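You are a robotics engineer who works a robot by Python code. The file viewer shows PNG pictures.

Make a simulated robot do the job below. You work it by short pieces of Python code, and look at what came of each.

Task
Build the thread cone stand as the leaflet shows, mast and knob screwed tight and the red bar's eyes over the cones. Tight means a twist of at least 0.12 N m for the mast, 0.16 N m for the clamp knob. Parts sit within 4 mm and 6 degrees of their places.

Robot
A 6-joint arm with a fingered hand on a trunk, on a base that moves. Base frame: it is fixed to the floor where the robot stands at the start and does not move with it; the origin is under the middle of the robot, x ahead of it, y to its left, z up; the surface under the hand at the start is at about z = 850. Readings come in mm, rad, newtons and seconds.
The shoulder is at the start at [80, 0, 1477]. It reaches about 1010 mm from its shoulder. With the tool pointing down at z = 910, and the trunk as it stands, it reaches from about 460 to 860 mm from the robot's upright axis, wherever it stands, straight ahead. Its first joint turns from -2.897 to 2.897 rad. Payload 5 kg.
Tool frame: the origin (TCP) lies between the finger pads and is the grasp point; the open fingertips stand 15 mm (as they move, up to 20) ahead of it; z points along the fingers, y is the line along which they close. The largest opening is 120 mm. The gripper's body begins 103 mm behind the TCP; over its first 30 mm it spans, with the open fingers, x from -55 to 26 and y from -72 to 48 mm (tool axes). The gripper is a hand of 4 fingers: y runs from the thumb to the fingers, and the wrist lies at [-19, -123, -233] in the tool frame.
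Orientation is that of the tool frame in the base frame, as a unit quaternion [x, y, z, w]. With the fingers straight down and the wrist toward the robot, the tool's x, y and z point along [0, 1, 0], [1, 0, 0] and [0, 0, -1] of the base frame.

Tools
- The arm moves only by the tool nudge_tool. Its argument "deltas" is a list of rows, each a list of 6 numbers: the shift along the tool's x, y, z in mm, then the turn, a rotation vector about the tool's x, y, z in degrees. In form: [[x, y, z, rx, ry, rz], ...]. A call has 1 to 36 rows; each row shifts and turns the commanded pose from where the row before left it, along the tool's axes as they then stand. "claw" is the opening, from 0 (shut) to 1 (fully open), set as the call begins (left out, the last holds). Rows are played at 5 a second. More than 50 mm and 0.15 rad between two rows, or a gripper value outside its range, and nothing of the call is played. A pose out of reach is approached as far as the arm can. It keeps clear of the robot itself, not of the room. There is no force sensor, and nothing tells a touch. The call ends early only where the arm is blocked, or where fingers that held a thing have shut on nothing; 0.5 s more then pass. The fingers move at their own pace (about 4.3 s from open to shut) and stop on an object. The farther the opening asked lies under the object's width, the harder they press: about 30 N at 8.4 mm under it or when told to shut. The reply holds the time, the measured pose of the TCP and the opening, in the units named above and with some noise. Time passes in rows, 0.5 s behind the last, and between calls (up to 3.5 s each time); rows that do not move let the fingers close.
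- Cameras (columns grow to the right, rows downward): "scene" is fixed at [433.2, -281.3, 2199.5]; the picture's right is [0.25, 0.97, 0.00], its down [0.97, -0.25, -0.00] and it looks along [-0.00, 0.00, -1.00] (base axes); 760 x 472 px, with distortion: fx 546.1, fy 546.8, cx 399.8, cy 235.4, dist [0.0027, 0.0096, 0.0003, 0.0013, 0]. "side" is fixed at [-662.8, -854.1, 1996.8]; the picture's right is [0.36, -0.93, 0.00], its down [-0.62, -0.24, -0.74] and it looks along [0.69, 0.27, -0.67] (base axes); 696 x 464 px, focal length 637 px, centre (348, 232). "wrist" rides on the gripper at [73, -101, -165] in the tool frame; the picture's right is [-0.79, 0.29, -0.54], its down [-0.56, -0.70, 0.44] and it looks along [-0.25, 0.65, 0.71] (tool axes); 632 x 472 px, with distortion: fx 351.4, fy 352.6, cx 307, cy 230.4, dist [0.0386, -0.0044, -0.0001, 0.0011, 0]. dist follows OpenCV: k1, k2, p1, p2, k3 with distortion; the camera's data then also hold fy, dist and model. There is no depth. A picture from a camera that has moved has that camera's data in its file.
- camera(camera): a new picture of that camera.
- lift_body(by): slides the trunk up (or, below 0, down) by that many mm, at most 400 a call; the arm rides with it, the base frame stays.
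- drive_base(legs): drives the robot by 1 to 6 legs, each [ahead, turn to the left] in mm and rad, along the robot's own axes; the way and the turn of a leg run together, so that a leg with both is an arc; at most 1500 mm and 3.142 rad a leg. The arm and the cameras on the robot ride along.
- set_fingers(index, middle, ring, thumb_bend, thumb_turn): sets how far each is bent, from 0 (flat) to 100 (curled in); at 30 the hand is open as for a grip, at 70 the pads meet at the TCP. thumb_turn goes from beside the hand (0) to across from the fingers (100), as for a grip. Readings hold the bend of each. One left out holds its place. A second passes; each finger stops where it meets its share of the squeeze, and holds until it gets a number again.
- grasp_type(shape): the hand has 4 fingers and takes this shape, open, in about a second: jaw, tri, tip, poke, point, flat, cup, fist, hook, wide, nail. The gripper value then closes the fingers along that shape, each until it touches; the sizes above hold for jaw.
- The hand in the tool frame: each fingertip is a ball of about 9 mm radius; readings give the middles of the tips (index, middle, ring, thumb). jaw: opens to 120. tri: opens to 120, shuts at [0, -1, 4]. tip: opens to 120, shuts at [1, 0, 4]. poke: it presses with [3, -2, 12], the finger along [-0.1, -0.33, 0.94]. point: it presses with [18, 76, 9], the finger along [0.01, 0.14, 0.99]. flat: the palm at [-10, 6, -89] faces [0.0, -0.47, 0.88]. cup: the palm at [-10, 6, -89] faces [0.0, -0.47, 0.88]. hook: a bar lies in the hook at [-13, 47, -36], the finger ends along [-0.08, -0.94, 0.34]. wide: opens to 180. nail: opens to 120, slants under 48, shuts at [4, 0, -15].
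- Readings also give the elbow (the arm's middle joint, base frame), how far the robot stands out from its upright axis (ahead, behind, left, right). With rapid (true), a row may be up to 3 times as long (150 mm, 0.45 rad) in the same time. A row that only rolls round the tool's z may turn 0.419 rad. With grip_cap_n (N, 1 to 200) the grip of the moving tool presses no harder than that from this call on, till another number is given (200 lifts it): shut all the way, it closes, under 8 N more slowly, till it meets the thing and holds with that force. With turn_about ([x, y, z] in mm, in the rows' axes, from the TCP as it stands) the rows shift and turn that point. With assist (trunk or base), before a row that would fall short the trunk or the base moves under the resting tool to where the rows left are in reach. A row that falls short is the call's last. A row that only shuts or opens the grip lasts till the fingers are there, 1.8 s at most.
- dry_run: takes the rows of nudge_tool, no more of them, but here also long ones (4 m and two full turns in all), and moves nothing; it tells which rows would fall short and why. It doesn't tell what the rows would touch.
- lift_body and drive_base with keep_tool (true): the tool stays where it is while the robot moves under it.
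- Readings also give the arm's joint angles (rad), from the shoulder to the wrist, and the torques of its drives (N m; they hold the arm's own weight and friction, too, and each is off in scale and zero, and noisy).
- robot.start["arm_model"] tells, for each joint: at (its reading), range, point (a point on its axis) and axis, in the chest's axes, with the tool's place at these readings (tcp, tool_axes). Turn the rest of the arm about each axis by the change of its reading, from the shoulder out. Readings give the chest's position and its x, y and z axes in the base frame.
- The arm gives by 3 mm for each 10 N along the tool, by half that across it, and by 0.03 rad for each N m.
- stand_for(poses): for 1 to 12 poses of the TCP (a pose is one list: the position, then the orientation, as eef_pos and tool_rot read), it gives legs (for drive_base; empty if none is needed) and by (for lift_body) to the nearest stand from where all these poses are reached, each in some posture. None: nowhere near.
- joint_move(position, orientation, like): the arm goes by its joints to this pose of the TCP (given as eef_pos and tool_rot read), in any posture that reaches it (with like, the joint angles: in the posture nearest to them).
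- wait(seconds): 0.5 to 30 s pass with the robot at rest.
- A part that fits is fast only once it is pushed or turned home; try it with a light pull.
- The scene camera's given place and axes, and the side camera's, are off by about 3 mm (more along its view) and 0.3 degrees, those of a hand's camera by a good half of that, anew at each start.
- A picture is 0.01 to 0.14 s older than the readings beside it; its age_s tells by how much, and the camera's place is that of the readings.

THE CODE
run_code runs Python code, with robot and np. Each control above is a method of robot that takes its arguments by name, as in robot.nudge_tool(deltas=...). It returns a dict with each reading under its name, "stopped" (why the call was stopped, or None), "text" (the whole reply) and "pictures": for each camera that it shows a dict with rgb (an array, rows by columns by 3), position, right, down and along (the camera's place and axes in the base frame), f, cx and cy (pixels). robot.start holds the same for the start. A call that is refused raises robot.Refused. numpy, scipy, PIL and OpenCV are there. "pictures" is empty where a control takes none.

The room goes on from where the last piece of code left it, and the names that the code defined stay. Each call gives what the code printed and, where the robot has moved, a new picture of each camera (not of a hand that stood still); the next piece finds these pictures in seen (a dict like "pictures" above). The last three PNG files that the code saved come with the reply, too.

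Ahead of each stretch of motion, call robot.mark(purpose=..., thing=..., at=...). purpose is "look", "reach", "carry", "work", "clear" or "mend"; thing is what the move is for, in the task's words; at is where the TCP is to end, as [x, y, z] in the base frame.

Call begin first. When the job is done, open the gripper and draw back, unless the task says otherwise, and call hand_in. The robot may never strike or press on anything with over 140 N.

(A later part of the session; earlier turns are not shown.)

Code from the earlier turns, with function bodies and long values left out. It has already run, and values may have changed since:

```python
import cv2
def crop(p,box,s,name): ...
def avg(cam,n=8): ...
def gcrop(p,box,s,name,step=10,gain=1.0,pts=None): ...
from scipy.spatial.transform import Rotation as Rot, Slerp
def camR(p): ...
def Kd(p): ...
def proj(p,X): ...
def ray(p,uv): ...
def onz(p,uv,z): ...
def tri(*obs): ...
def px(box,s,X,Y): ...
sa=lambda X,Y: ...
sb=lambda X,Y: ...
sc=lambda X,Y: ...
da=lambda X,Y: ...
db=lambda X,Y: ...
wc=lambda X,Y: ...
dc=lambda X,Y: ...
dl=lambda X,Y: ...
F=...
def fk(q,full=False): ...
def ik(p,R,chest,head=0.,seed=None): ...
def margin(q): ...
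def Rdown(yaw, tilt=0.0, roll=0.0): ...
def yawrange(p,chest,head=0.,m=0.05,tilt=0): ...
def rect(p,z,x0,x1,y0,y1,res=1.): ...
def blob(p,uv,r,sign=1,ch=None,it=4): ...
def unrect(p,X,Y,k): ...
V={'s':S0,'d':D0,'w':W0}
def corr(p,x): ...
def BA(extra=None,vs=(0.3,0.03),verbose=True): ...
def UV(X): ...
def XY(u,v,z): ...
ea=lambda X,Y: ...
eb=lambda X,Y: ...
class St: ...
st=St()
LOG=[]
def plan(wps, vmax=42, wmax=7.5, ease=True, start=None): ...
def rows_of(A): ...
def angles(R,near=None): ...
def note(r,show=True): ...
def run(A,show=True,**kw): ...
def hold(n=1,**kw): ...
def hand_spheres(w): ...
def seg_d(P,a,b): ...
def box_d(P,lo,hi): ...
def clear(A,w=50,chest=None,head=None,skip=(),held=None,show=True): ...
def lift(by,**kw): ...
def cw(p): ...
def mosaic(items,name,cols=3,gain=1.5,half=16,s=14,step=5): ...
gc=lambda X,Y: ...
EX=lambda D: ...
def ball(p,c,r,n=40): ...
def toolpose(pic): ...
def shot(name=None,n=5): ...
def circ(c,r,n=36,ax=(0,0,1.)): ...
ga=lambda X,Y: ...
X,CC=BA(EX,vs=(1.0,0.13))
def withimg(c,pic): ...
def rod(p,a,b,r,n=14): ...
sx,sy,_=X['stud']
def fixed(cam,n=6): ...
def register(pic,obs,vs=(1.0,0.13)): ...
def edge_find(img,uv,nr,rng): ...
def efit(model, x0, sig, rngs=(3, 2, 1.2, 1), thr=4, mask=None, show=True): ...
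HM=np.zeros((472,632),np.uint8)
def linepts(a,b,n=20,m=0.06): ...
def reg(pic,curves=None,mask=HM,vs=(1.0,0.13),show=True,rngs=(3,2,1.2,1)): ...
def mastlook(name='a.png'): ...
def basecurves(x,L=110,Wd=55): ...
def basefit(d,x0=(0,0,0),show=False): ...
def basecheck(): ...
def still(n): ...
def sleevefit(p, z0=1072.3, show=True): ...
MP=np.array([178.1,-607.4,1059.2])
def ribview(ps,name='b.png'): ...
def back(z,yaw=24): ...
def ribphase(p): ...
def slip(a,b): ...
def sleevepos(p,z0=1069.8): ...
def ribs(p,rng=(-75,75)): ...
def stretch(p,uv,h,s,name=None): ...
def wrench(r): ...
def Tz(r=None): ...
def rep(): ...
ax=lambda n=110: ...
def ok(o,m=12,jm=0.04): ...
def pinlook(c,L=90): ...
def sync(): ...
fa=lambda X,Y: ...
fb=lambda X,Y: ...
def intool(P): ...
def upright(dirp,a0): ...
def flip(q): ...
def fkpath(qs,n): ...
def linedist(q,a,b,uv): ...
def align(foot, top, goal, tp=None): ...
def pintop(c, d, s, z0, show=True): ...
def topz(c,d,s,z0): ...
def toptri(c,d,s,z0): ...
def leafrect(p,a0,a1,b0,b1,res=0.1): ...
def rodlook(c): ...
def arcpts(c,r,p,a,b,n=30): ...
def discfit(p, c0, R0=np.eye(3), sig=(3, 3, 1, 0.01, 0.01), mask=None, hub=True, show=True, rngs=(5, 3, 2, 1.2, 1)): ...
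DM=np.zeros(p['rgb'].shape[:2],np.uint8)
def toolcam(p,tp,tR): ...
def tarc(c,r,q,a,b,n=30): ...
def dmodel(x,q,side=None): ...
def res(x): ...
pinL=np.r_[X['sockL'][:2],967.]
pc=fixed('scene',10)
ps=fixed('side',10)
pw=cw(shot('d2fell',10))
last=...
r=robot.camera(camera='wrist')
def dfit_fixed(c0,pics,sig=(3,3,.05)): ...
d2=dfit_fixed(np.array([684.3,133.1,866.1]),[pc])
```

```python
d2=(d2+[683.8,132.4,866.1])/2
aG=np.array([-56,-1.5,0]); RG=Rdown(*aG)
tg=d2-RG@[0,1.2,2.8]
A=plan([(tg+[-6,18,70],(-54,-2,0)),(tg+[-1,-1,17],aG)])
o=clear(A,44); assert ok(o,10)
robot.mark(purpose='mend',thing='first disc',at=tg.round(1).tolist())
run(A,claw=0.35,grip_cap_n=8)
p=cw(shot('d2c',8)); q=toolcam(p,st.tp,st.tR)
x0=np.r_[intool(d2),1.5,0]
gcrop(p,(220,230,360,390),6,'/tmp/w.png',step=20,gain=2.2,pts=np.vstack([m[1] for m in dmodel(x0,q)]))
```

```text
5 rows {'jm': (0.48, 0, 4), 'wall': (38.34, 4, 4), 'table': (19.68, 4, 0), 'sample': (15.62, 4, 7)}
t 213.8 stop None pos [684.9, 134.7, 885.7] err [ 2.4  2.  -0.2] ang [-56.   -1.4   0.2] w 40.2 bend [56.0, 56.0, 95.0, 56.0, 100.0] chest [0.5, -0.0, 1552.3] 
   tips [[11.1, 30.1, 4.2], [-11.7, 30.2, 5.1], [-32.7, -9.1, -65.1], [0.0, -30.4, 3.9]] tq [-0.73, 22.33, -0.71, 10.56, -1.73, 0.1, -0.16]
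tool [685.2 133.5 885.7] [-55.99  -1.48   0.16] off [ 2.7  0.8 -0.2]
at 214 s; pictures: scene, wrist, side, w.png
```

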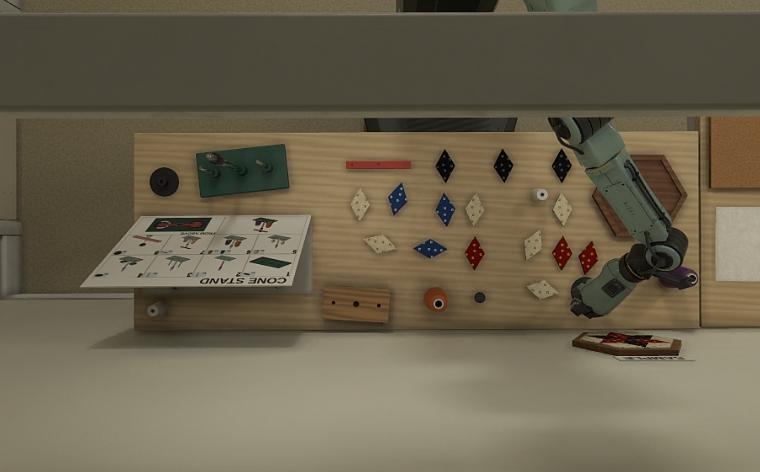

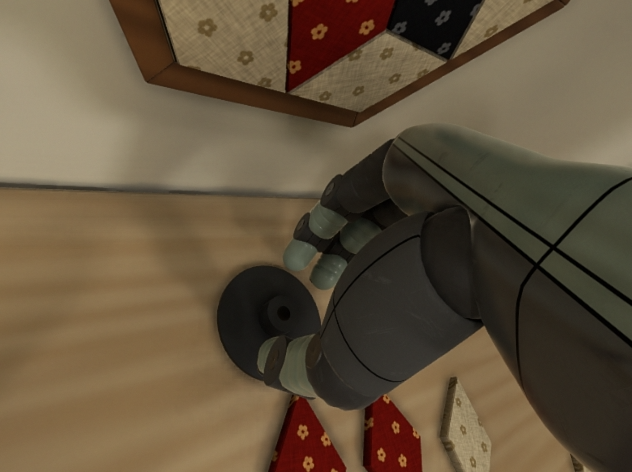

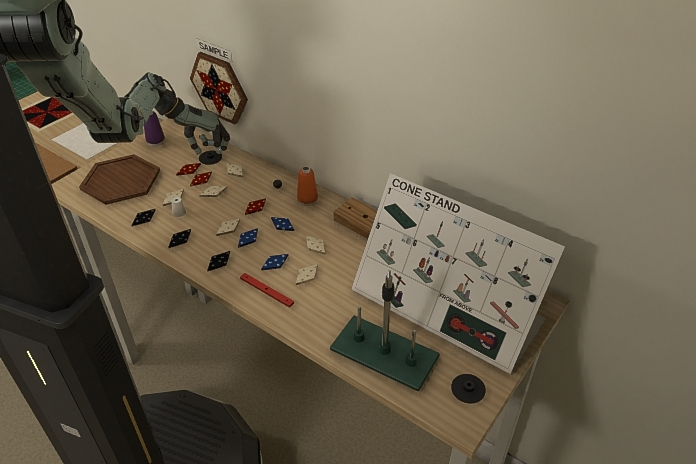

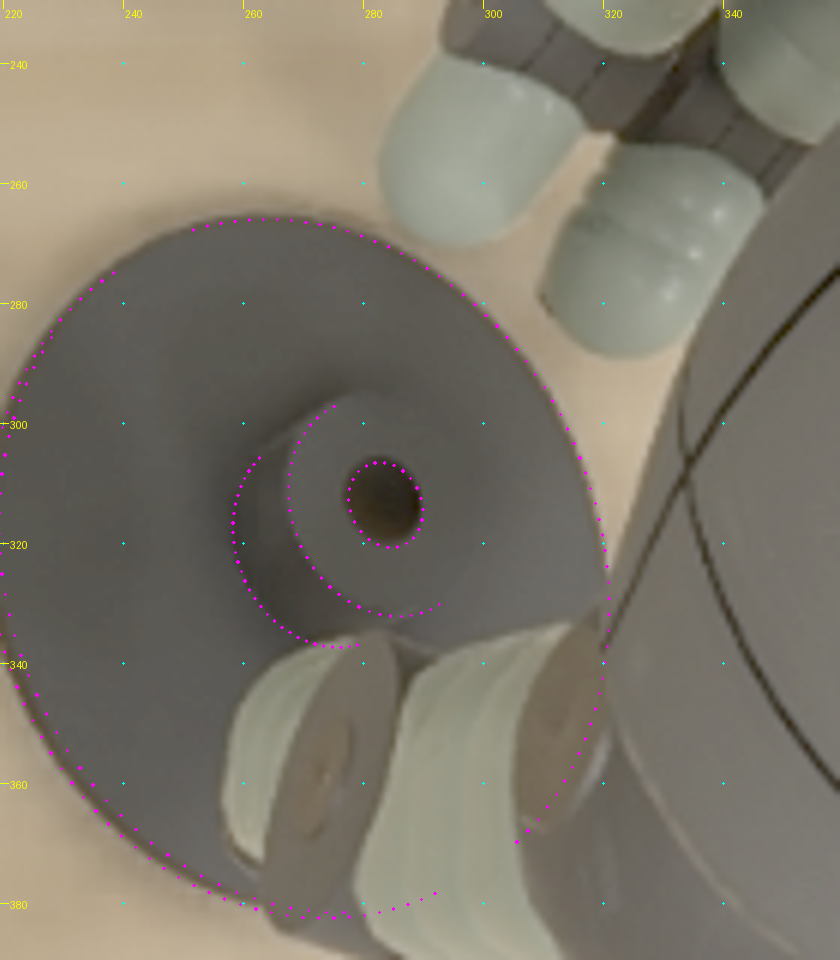

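```python
TM=np.zeros_like(DM); cv2.fillPoly(TM,[np.array([(253,384),(253,350),(262,335),(280,331),(295,335),(316,328),(322,300),(632,200),(632,472),(259,472)],np.int32)],255)
x=efit(lambda x:dmodel(x,q),x0,np.array([3,3,2,.15,.15]),mask=TM,rngs=(2,1.2,1),thr=1.5); print(x0.round(2))
dc=st.tp+st.tR@x[:3]; print(dc)
tg=dc-RG@[-0.2,1.2,3.0]; cmd=tg-(st.tp-st.p); print(tg,cmd)
run(plan([(cmd,aG)],vmax=9))
p=cw(shot('d2d',8)); q=toolcam(p,st.tp,st.tR); x0=np.r_[intool(dc),1.5,0]
TM2=TM.copy(); cv2.fillPoly(TM2,[np.array([(280,240),(279,265),(290,274),(305,274),(308,288),(325,293),(340,290),(340,200),(290,200)],np.int32)],255)
x=efit(lambda x:dmodel(x,q),x0,np.array([3,3,2,.15,.15]),mask=TM2,rngs=(2,1.2,1),thr=1.5); print(x0.round(2))
gcrop(p,(220,230,360,390),6,'/tmp/w.png',step=20,gain=2.2,pts=np.vstack([m[1] for m in dmodel(x,q)]))
```

```text
fit [-0.52 -0.66 18.43  1.5  -0.05] sd [0.07 0.11 0.23 0.11 0.12] n 182 med 0.15
[-1.39 -0.33 19.55  1.5   0.  ]
[684.678 133.408 867.217]
[684.129 134.58  870.184] [681.407 133.746 870.394]
t 214.9 stop None pos [683.8, 135.4, 869.6] err [ 2.4  1.7 -0.8] ang [-56.   -1.4   0.2] w 40.2 bend [56.0, 56.0, 95.0, 56.0, 100.0] chest [0.5, 0.1, 1552.3] 
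   tips [[11.1, 30.1, 4.2], [-11.7, 30.2, 5.1], [-32.7, -9.1, -65.1], [0.0, -30.4, 3.9]] tq [-0.77, 22.74, -0.7, 9.89, -1.65, 0.21, -0.08]
tool [684.2 134.6 870.9] [-55.98  -1.42   0.13] off [2.8 0.9 0.5]
fit [-0.81  1.07  3.22  1.52 -0.05] sd [0.08 0.14 0.25 0.13 0.13] n 148 med 0.17
[-0.31  1.16  3.7   1.5   0.  ]
at 215 s; pictures: scene, wrist, side, w.png
```

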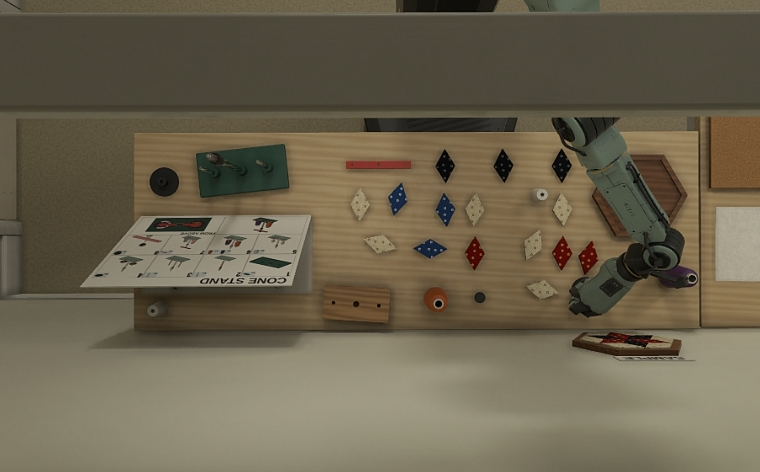

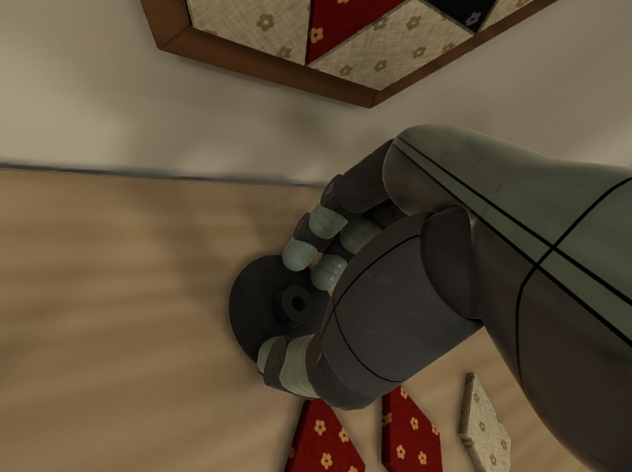

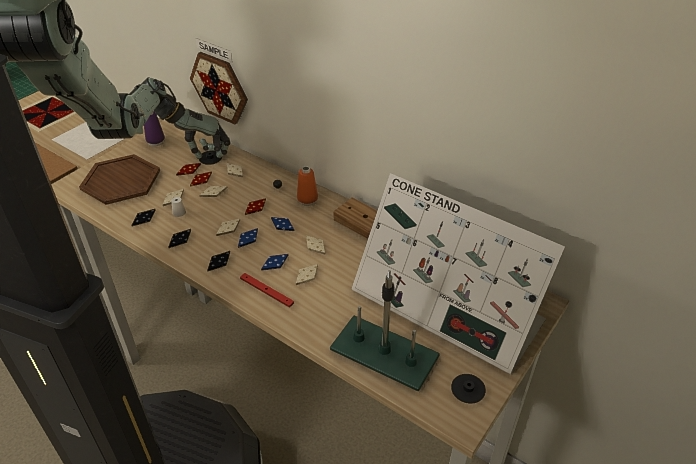

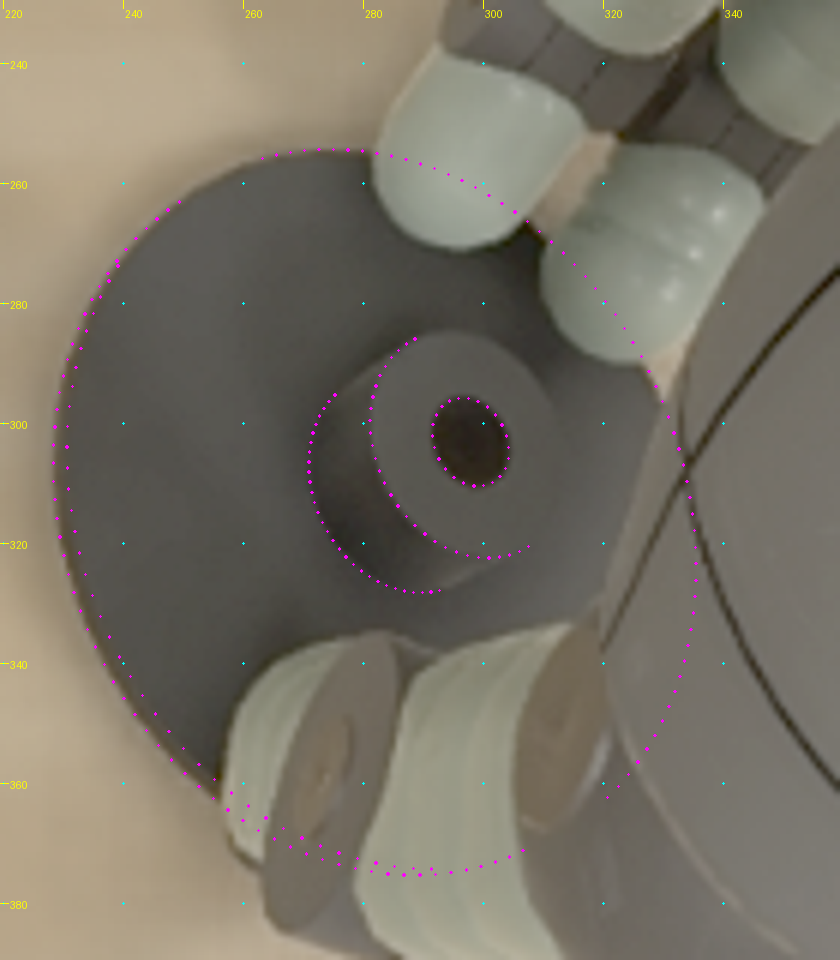

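```python
hold(1,claw=0,grip_cap_n=8)
p=cw(shot('d2e',8)); q=toolcam(p,st.tp,st.tR)
DM2=np.zeros_like(DM)
for poly in [[(283,247),(272,262),(270,282),(280,293),(298,293),(301,306),(312,312),(326,312),(330,200),(290,200)],[(262,362),(262,328),(274,312),(288,308),(300,312),(318,308),(322,300),(632,200),(632,472),(259,472)]]:
    cv2.fillPoly(DM2,[np.array(poly,np.int32)],255)
x=efit(lambda x:dmodel(x,q),x,np.array([3,3,2,3,3]),mask=DM2,rngs=(3,2,1.2,1),thr=1.5)
gcrop(p,(220,230,360,390),6,'/tmp/w.png',step=20,gain=2.2,pts=np.vstack([m[1] for m in dmodel(x,q)]))
```

```text
t 216.8 stop None pos [684.0, 135.6, 869.9] err [ 2.6  1.9 -0.5] ang [-56.   -1.4   0.2] w 13.5 bend [66.0, 66.0, 98.0, 64.0, 100.0] chest [0.5, 0.1, 1552.3] 
   tips [[11.0, 14.1, 5.0], [-10.8, 14.5, 5.0], [-33.3, -8.3, -70.9], [0.2, -17.6, 1.9]] tq [-0.56, 23.39, -1.26, 10.04, -1.59, 0.05, -0.01]
tool [684.3 134.8 871.1] [-55.95  -1.42   0.17] off [2.9 1.  0.7]
fit [-1.16 -0.    3.35  1.5  -0.73] sd [0.14 0.18 0.41 0.38 0.31] n 103 med 0.17
at 217 s; pictures: scene, wrist, side, w.png
```

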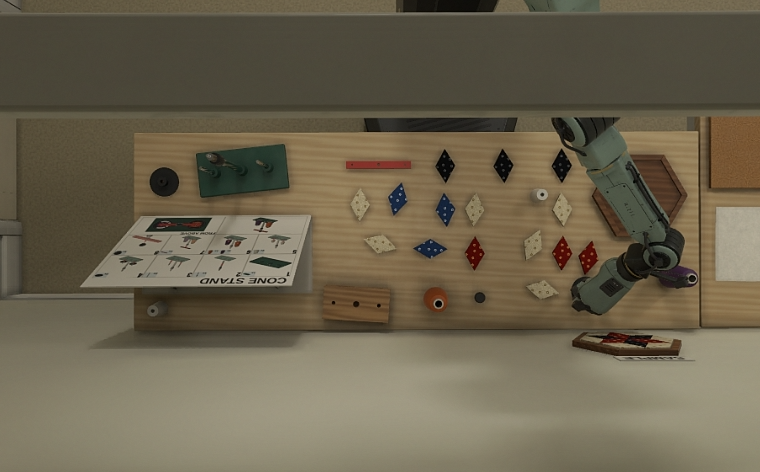

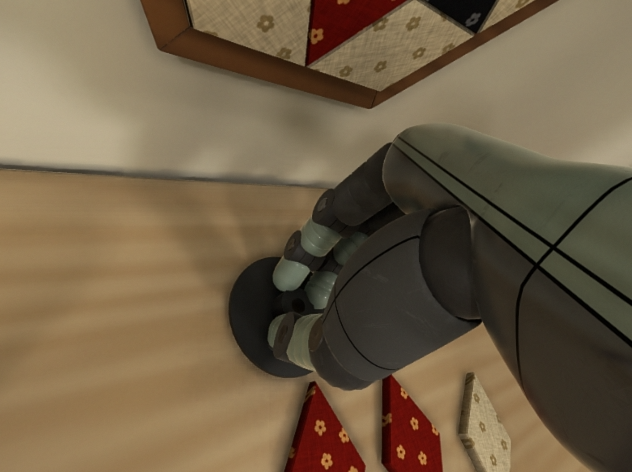

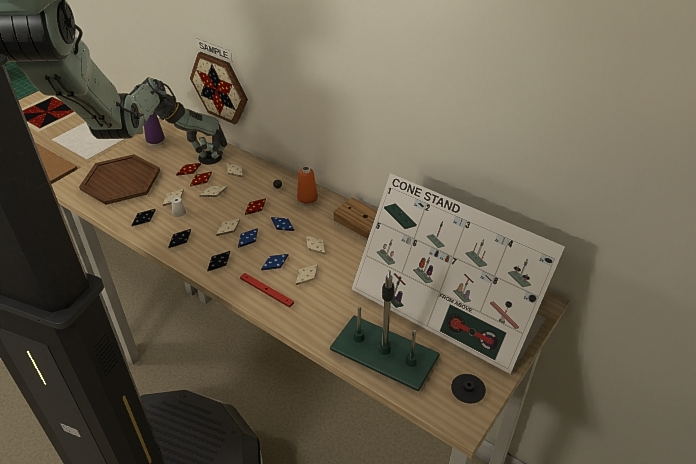

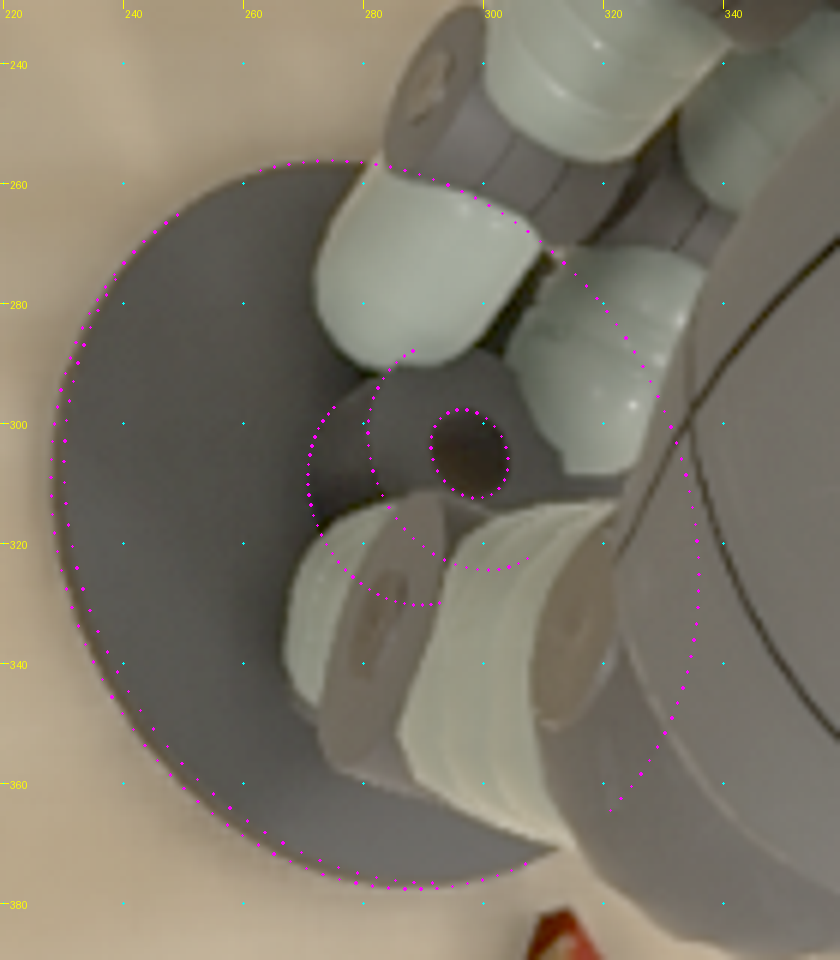

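```python
robot.mark(purpose='carry',thing='first disc',at=[188,-544.6,900])
run(plan([(st.p+[-2,0,10],st.a),(st.p+[-22,-12,24],st.a)],vmax=14))
p=cw(shot('d2f',8)); q=toolcam(p,st.tp,st.tR)
DM2=np.zeros_like(DM)
for poly in [[(279,247),(272,262),(269,282),(280,293),(298,293),(301,298),(307,306),(312,312),(326,312),(330,200),(290,200)],[(264,348),(264,328),(274,312),(288,308),(300,312),(318,308),(322,300),(632,200),(632,472),(320,472),(308,374),(272,362)]]:
    cv2.fillPoly(DM2,[np.array(poly,np.int32)],255)
def dh(x,name=None):
    p=cw(V[name] if name in V else shot(name,8)); tp,tR=toolpose(V[name]); q=toolcam(p,tp,tR)
    x=efit(lambda x:dmodel(x,q),x,np.array([3,3,2,3,3]),mask=DM2,rngs=(3,2,1.2,1),thr=1.5)
    gcrop(p,(220,230,360,390),6,'/tmp/w.png',step=20,gain=2.2,pts=np.vstack([m[1] for m in dmodel(x,q)])); return x
dh(x,'d2e'); xd=dh(x,'d2f')
```

```text
t 218.1 stop None pos [660.2, 123.6, 893.4] err [ 0.8  1.9 -1. ] ang [-56.   -1.4   0.2] w 13.4 bend [66.0, 66.0, 100.0, 64.0, 100.0] chest [0.7, 0.3, 1552.3] 
   tips [[11.0, 14.1, 5.0], [-10.8, 14.5, 5.0], [-33.0, -5.5, -77.2], [0.2, -17.6, 1.9]] tq [-0.33, 21.86, -0.69, 10.27, -1.78, 0.43, -0.06]
tool [660.7 122.5 894.4] [-56.04  -1.39   0.18] off [ 1.3  0.7 -0. ]
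fit [-1.01 -0.17  2.87  0.92 -1.37] sd [0.1  0.1  0.27 0.37 0.37] n 131 med 0.15
fit [-1.13 -0.18  2.98  1.17 -1.17] sd [0.1  0.1  0.27 0.36 0.37] n 137 med 0.15
at 218 s; pictures: scene, wrist, side, w.png
```

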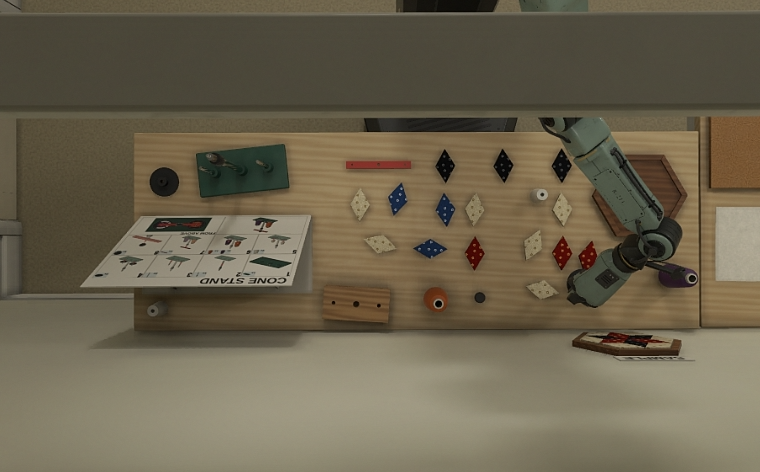

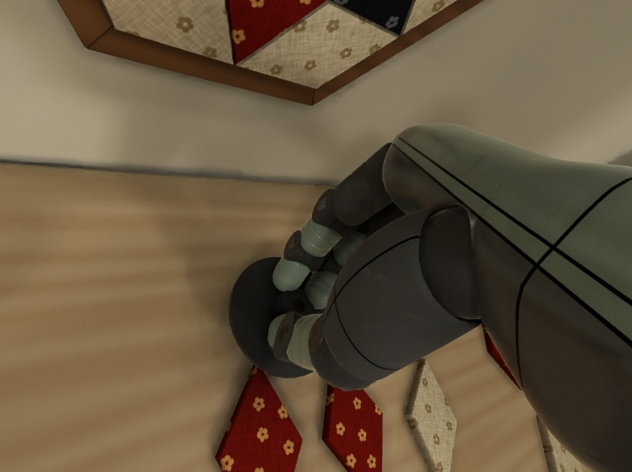

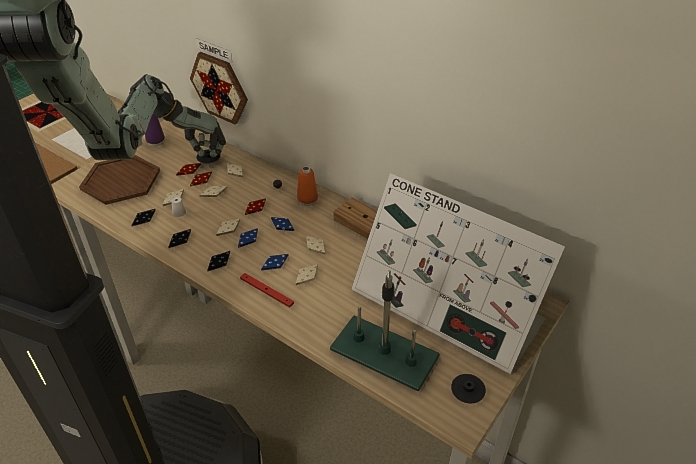

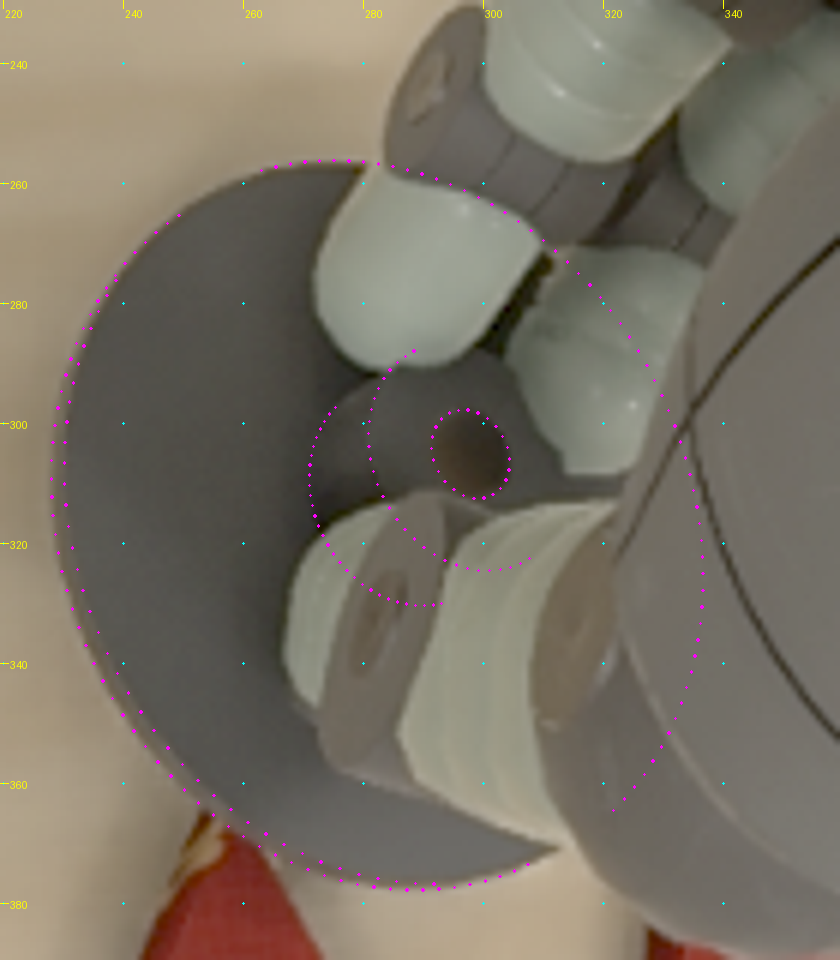

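```python
held=np.array([[30*np.cos(t)-1,30*np.sin(t),16,6] for t in np.linspace(0,2*np.pi,16,endpoint=False)])
aL=np.array([-176,-1.4,0.2]); RL=Rdown(*aL); hd=np.array([-1.15,-0.05,3.25])
goal=pinL+[0,0,15+7]-RL@hd
A=plan([(XY(535,110,925),(-66,-1.4,0)),(XY(470,-130,965),(-95,-1.4,0)),(XY(405,-305,992),(-128,-1.4,0)),(XY(340,-420,995),(-160,-1.4,0.2)),(goal,aL)],vmax=44,wmax=7.5)
o=clear(A,18,held=held); assert ok(o,5)
run(A)
xd2=dh(xd,'d2g'); c=reg(V['d2g'])
```

```text
23 rows {'jm': (0.1, 21, 4), 'table': (23.07, 0, 32), 'sample': (47.88, 0, 7), 'mast': (23.21, 22, 21), 'sleeve': (26.66, 22, 7), 'pin1': (4.83, 20, 22)}
Traceback (most recent call last):
  File "code103", line 5, in <module>
    o=clear(A,18,held=held); assert ok(o,5)
                                    ~~^^^^^
AssertionError
at 218 s; pictures: none, as the robot has not moved
```

```python
assert ok(o,4)
run(A)
xd2=dh(xd,'d2g'); c=reg(V['d2g'])
```

```text
t 223.2 stop None pos [188.7, -544.2, 991.1] err [ 0.5  1.6 -1.2] ang [-176.2   -1.4    0.4] w 13.4 bend [67.0, 66.0, 100.0, 64.0, 100.0] chest [0.6, -0.0, 1552.3] 
   tips [[11.0, 14.1, 5.0], [-10.8, 14.5, 5.0], [-33.0, -5.5, -77.2], [0.2, -17.6, 1.9]] tq [-0.17, 22.4, -0.77, 9.52, -1.69, -0.02, -0.04]
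tool [ 188.8 -545.6  993.9] [-176.05   -1.26    0.3 ] off [0.6 0.2 1.6]
fit [-1.05 -0.2   2.89  1.48 -1.25] sd [0.1  0.1  0.25 0.29 0.31] n 127 med 0.11
fit [ 0.13 -0.57  2.19  0.01  0.12  0.14] sd [0.52 0.56 0.34 0.1  0.1  0.06] n 106 med 0.12
   tool [ 186.7  -545.18  992.87] [-176.2    -1.37    0.31]
at 223 s; pictures: scene, wrist, side, w.png
```

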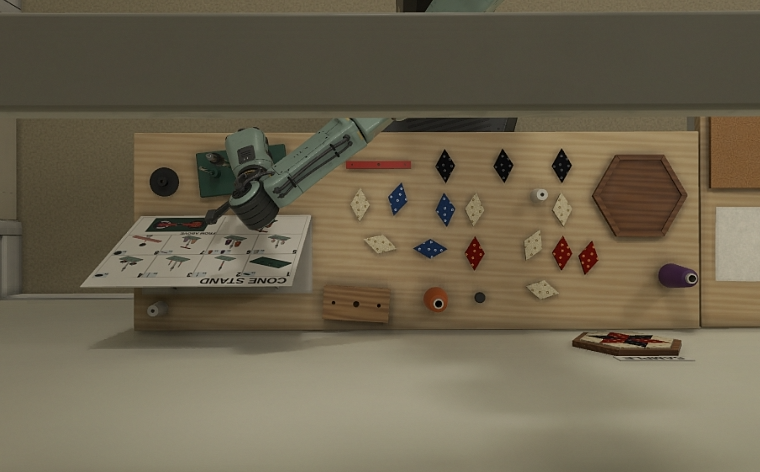

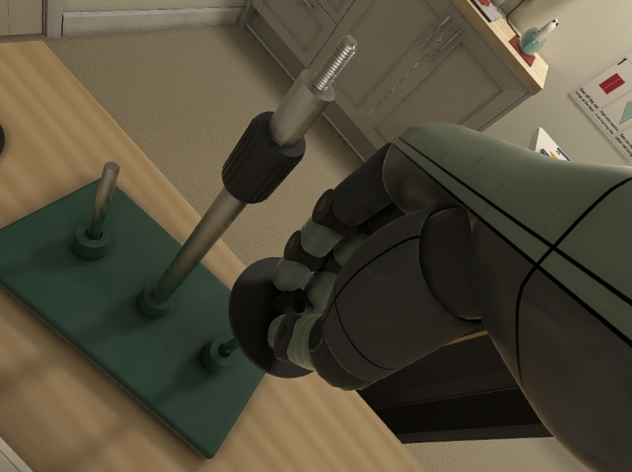

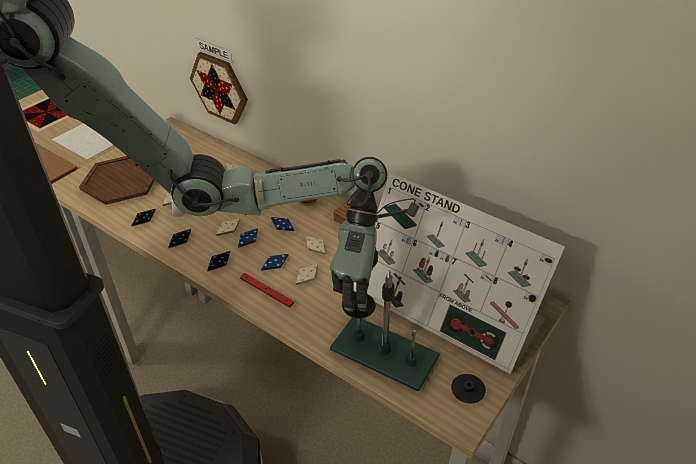

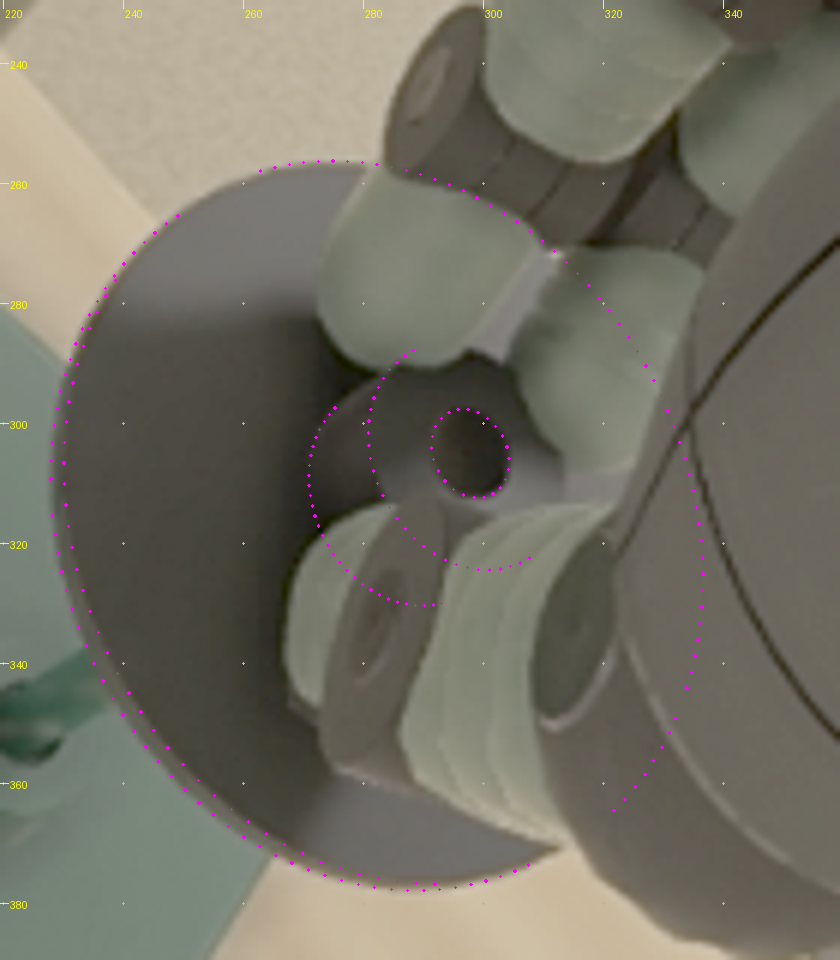

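```python
print(list(V.keys()))
print({k:X[k].round(2) for k in X})
bc=basecurves(np.zeros(3))
cv=[circ(X[k],r,n) for k in ('sockL','sockR') for r,n in ((5.1,24),(11,48))]+list(bc.values())
def rodl(a,b,r,p,n=20):
    a=np.array(a,float);b=np.array(b,float); d=(b-a)/np.linalg.norm(b-a); w=p['position']-a; w=w-d*(w@d); D=np.linalg.norm(w); w/=D; s=np.cross(d,w); c=r/D
    return [linepts(a+r*(c*w+sg*np.sqrt(1-c*c)*s),b+r*(c*w+sg*np.sqrt(1-c*c)*s),n) for sg in (1,-1)]
cv+=rodl([sx,sy,890],[sx,sy,1025],7,c)+rodl(X['sockR']+[0,0,5],X['sockR']+[0,0,80],3.9,c)+rodl(X['sockL']+[0,0,5],X['sockL']+[0,0,80],3.9,c)+[circ([sx,sy,1092.5],7)]+[circ(np.r_[X['sockR'][:2],967],3)]
pts=np.vstack([proj(c,k) for k in cv])
gcrop(c,(50,140,270,390),5,'/tmp/w1.png',step=20,gain=1.8,pts=pts)
gcrop(c,(200,20,380,230),5,'/tmp/w2.png',step=20,gain=1.8,pts=pts)
```

```text
['s', 'd', 'w', 'w1', 'w2', 'w3', 'w4', 'w5', 'w6', 'w7', 'w11', 'w12', 'w20', 'w21', 'w22', 'w23', 'w24', 'w25', 'w26', 'w27', 'w28', '/tmp/w.png', 'd2held', 'd2b', 'd2fell', 'd2c', 'd2d', 'd2e', 'd2f', 'd2g']
{'sockL': array([ 188.04, -544.64,  882.26]), 'sockR': array([ 168.45, -673.35,  882.25]), 'stud': array([ 178.34, -609.02,  893.22]), 'c1': array([ 142.13, -493.08,  860.21]), 'c2': array([ 248.14, -509.55,  860.21]), 'c3': array([ 216.24, -724.73,  860.21]), 'c4': array([ 109.33, -708.38,  860.21]), 'disc1': array([ 154.3 , -804.35,  866.1 ]), 'orange': array([ 604.98, -230.52,  963.03]), 'knob': array([ 630.33, -124.3 ,  865.06]), 'pinL': array([ 583.52, -366.37,  962.64]), 'pinR': array([ 546.48, -470.13,  962.6 ]), 'masttop': array([ 565.54, -417.75, 1085.96]), 'barmid': array([ 249.89, -281.14,  858.11]), 'bareye': array([ 233.64, -344.36,  858.12]), 'leafTL': array([ 474.15, -510.65, 1115.38]), 'leafBL': array([ 327.16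, -474.49,  855.2 ]), 'leafBR': array([ 222.09, -880.83,  855.21]), 'leafTR': array([ 368.35, -918.44, 1115.39]), 'f1': array([ 493.53, -186.19,  858.06]), 'f2': array([ 489.55, -200.23,  858.08]), 'f3': array([ 483.2 , -214.74,  858.05]), 'f4': array([ 476.83, -237.41,  858.07]), 'f5': array([ 467.71, -205.08,  858.06]), 'r1': array([ 531.92, -115.61,  858.05]), 'r2': array([ 516.64, -106.9 ,  858.08]), 'r3': array([ 502.3 , -104.25,  858.06]), 'g1': array([ 425.89, -157.75,  858.04]), 'g2': array([ 373.24, -146.52,  858.06]), 'purple': array([697.36, 340.08, 963.03]), 'disc2': array([712.5 , 233.52, 866.1 ]), 'blk3': array([ 576.07, -507.13,  880.91]), 'hold2': array([425.53,  79.82, 895.63])}
at 223 s; pictures: w1.png, w2.png
```

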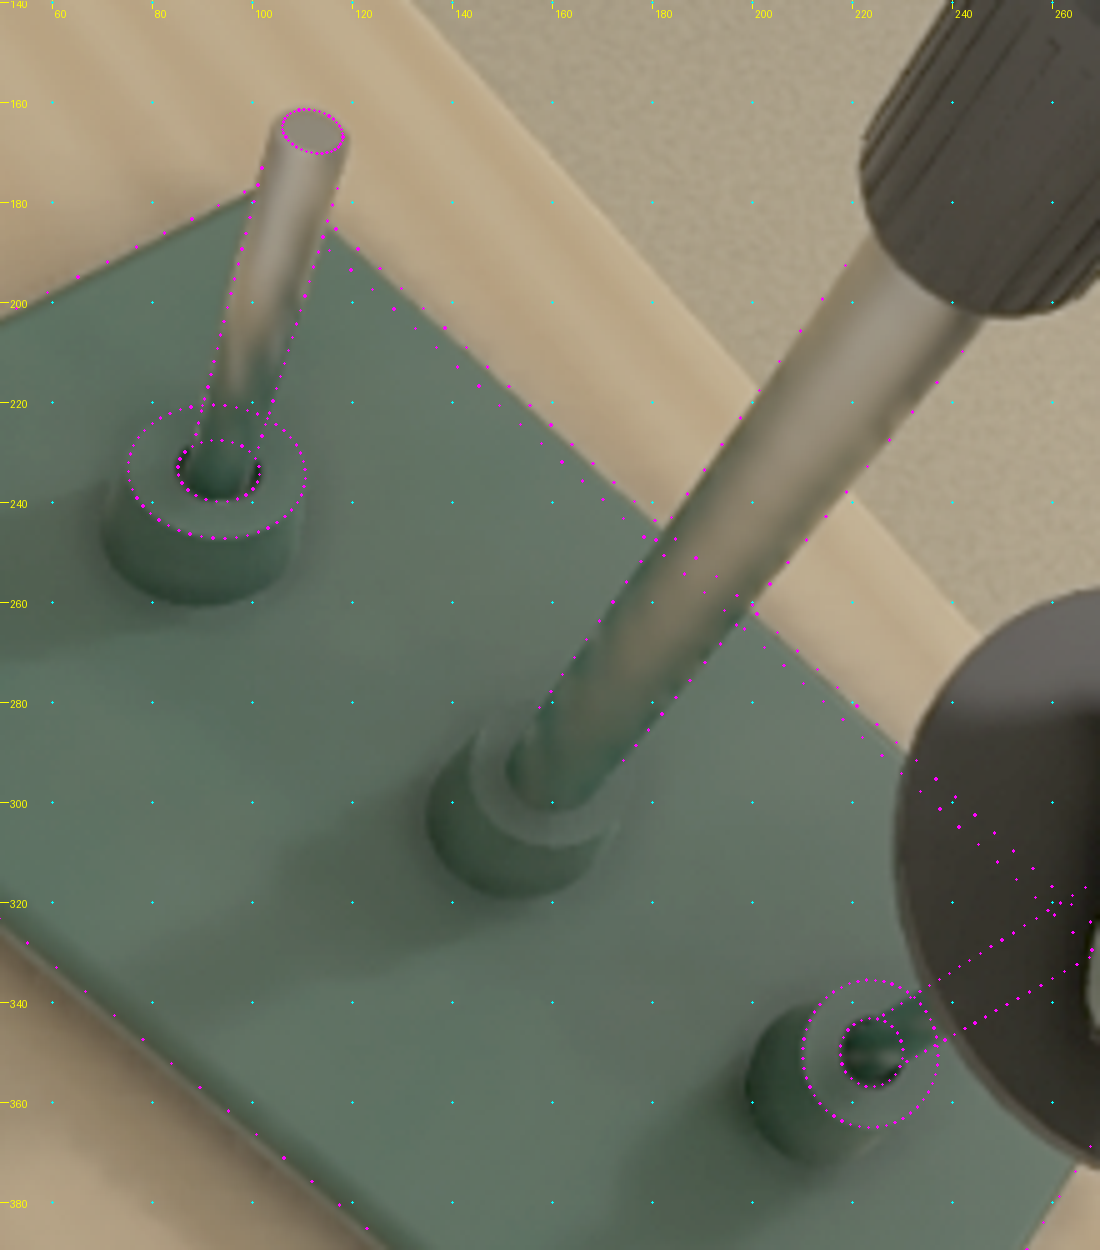

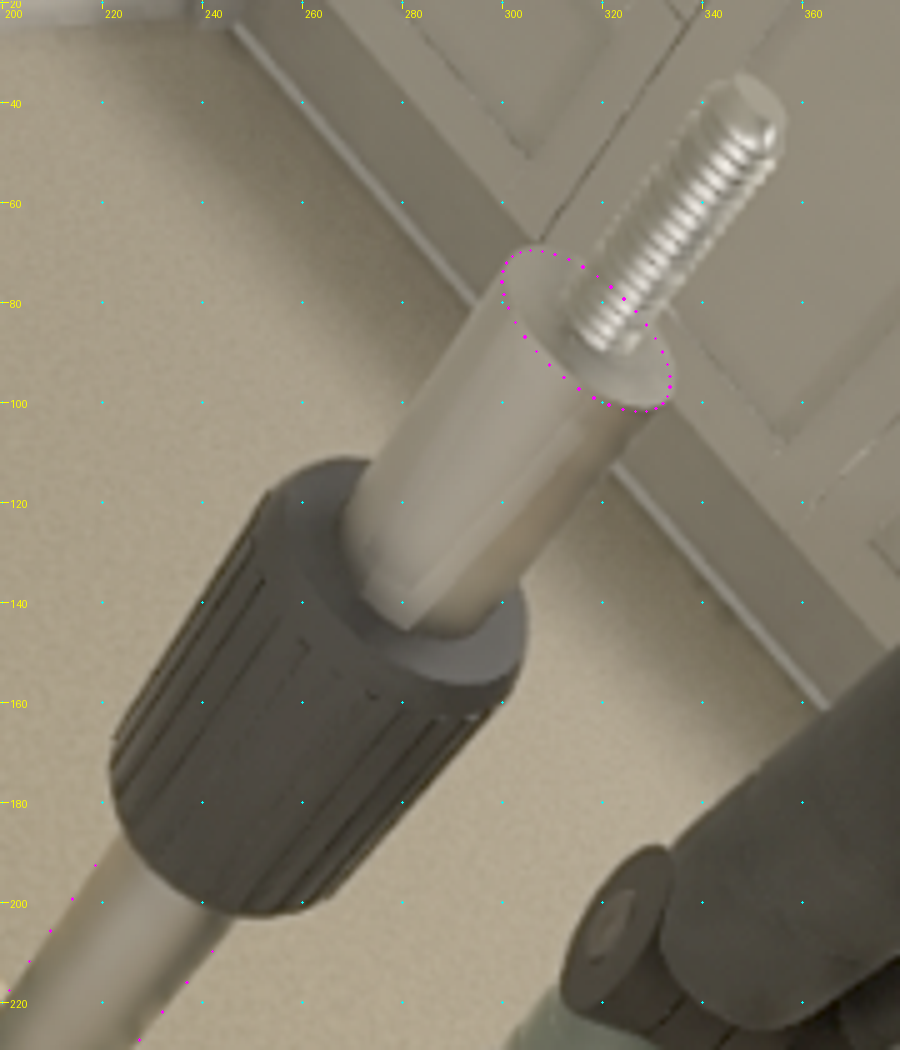

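```python
def mastcurves(p,m):
    # m: r, shoulder z, sleeve r, sleeve z0, z1
    a=lambda z:np.array([sx,sy,z])
    return rodl(a(900),a(1015),m[0],p,24)+rodl(a(m[4]+6),a(m[1]-1),m[0],p,8)+rodl(a(m[3]),a(m[4]),m[2],p,12)+[arcpts(a(m[1]),m[0],p,-130,130,24),arcpts(a(m[3]),m[2],p,-75,75,20),arcpts(a(m[4]),m[2],p,-130,130,24)]
def standcurves(p,sock=('sockL','sockR'),base=True):
    cv=[circ(X[k],r,n) for k in sock for r,n in ((5.1,24),(11,48))]+mastcurves(p,MP)
    return cv
m0=np.array([7,1092.5,11,1032,1067.])
MP=efit(lambda m:[(c,proj(c,k)) for k in mastcurves(c,m)],m0,np.array([.3,1,.3,2,2]),thr=3)
c2=reg(V['d2g'],standcurves(c),mask=None)
for cc in (c,c2):
    top=cc['tp']+cc['tR']@hd; bot=cc['tp']+cc['tR']@(hd+Rot.from_rotvec(np.radians([1.4,-0.4,0])).apply([0,0,15])); print(top.round(2),bot.round(2),(bot-pinL).round(2))
ps=fixed('side',10); qs=toolcam(ps,c2['tp'],c2['tR'])
gcrop(ps,(335,280,395,350),14,'/tmp/s.png',gain=1.8,pts=np.vstack([m[1] for m in dmodel(np.r_[hd,1.4,-0.4],qs)]+[proj(ps,k) for k in rodl(X['sockL'],pinL,3.9,ps)]))
```

```text
fit [   6.97 1093.     12.19 1034.5  1069.04] sd [0.02 0.04 0.04 0.11 0.09] n 147 med 0.15
fit [ 0.13 -0.66  2.27 -0.    0.11  0.13] sd [0.09 0.14 0.16 0.04 0.03 0.03] n 253 med 0.14
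   tool [ 186.64 -545.21  992.81] [-176.2    -1.35    0.31]
[ 186.6  -544.06  989.61] [ 186.61 -544.03  974.61] [-1.44  0.61  7.61]
[ 186.54 -544.09  989.56] [ 186.55 -544.06  974.56] [-1.49  0.58  7.56]
at 223 s; pictures: s.png
```

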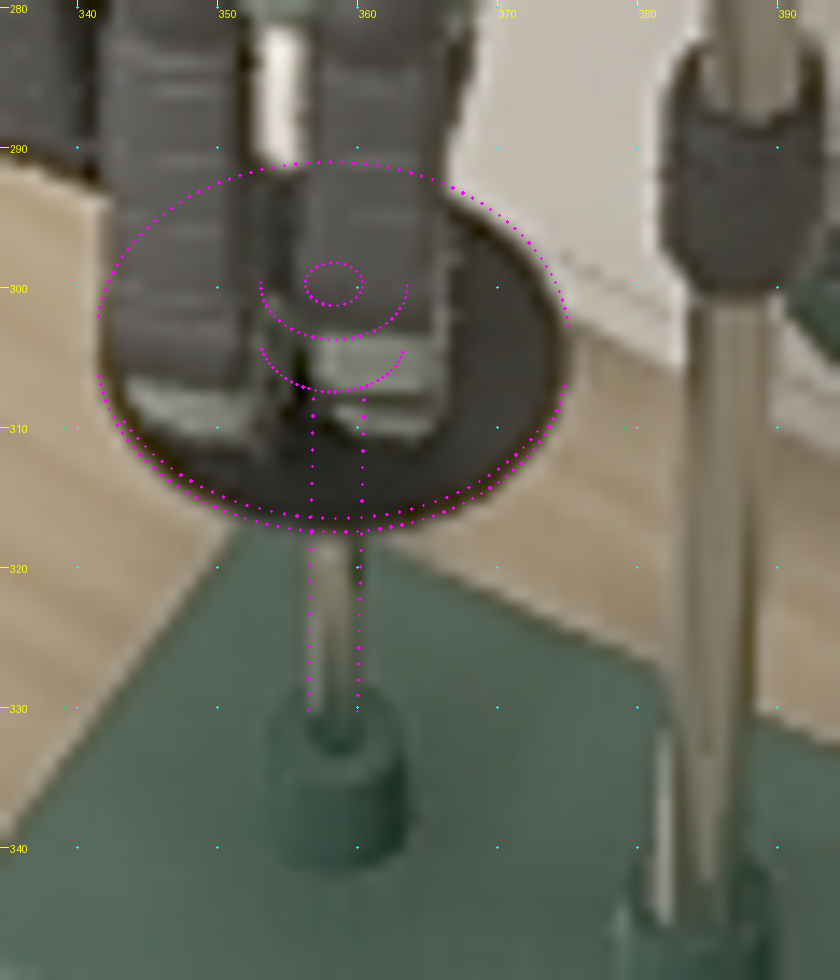

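```python
def dstate(name,pin,sock=('sockR',),x0=None):
    global xd
    xd=dh(xd if x0 is None else x0,name); c=reg(V[name],standcurves(cw(V[name]),sock),mask=HM)
    top=c['tp']+c['tR']@xd[:3]; n=c['tR']@Rot.from_rotvec(np.radians([xd[3],xd[4],0])).apply([0,0,1.]); bot=top+15*n
    print('top',(top-pin).round(2),'bot',(bot-pin).round(2)); return c,top,bot
run(plan([(st.p+[1.45,-0.6,-6],st.a)],vmax=4))
c,top,bot=dstate('d2h',pinL)
```

```text
t 224.1 stop None pos [189.6, -543.8, 985.1] err [-0.   2.6 -1.2] ang [-176.1   -1.4    0.4] w 13.4 bend [67.0, 66.0, 100.0, 64.0, 100.0] chest [-0.2, 0.9, 1551.0] 
   tips [[11.0, 14.1, 5.0], [-10.8, 14.5, 5.0], [-33.0, -5.5, -77.2], [0.2, -17.6, 1.9]] tq [-0.24, 22.24, -0.89, 10.29, -1.66, -0.05, -0.07]
tool [ 191.6 -547.6  986.8] [-176.08   -1.4     0.27] off [ 2.  -1.2  0.5]
fit [-1.06 -0.19  2.93  1.47 -1.27] sd [0.09 0.1  0.25 0.29 0.31] n 129 med 0.12
fit [ 1.5  -1.37  2.21 -0.04  0.05  0.1 ] sd [0.16 0.25 0.2  0.09 0.04 0.08] n 185 med 0.18
   tool [ 188.78 -546.67  986.67] [-176.2    -1.42    0.29]
top [ 0.79 -0.98 16.73] bot [ 0.78 -0.72  1.73]
at 224 s; pictures: scene, wrist, side, w.png
```

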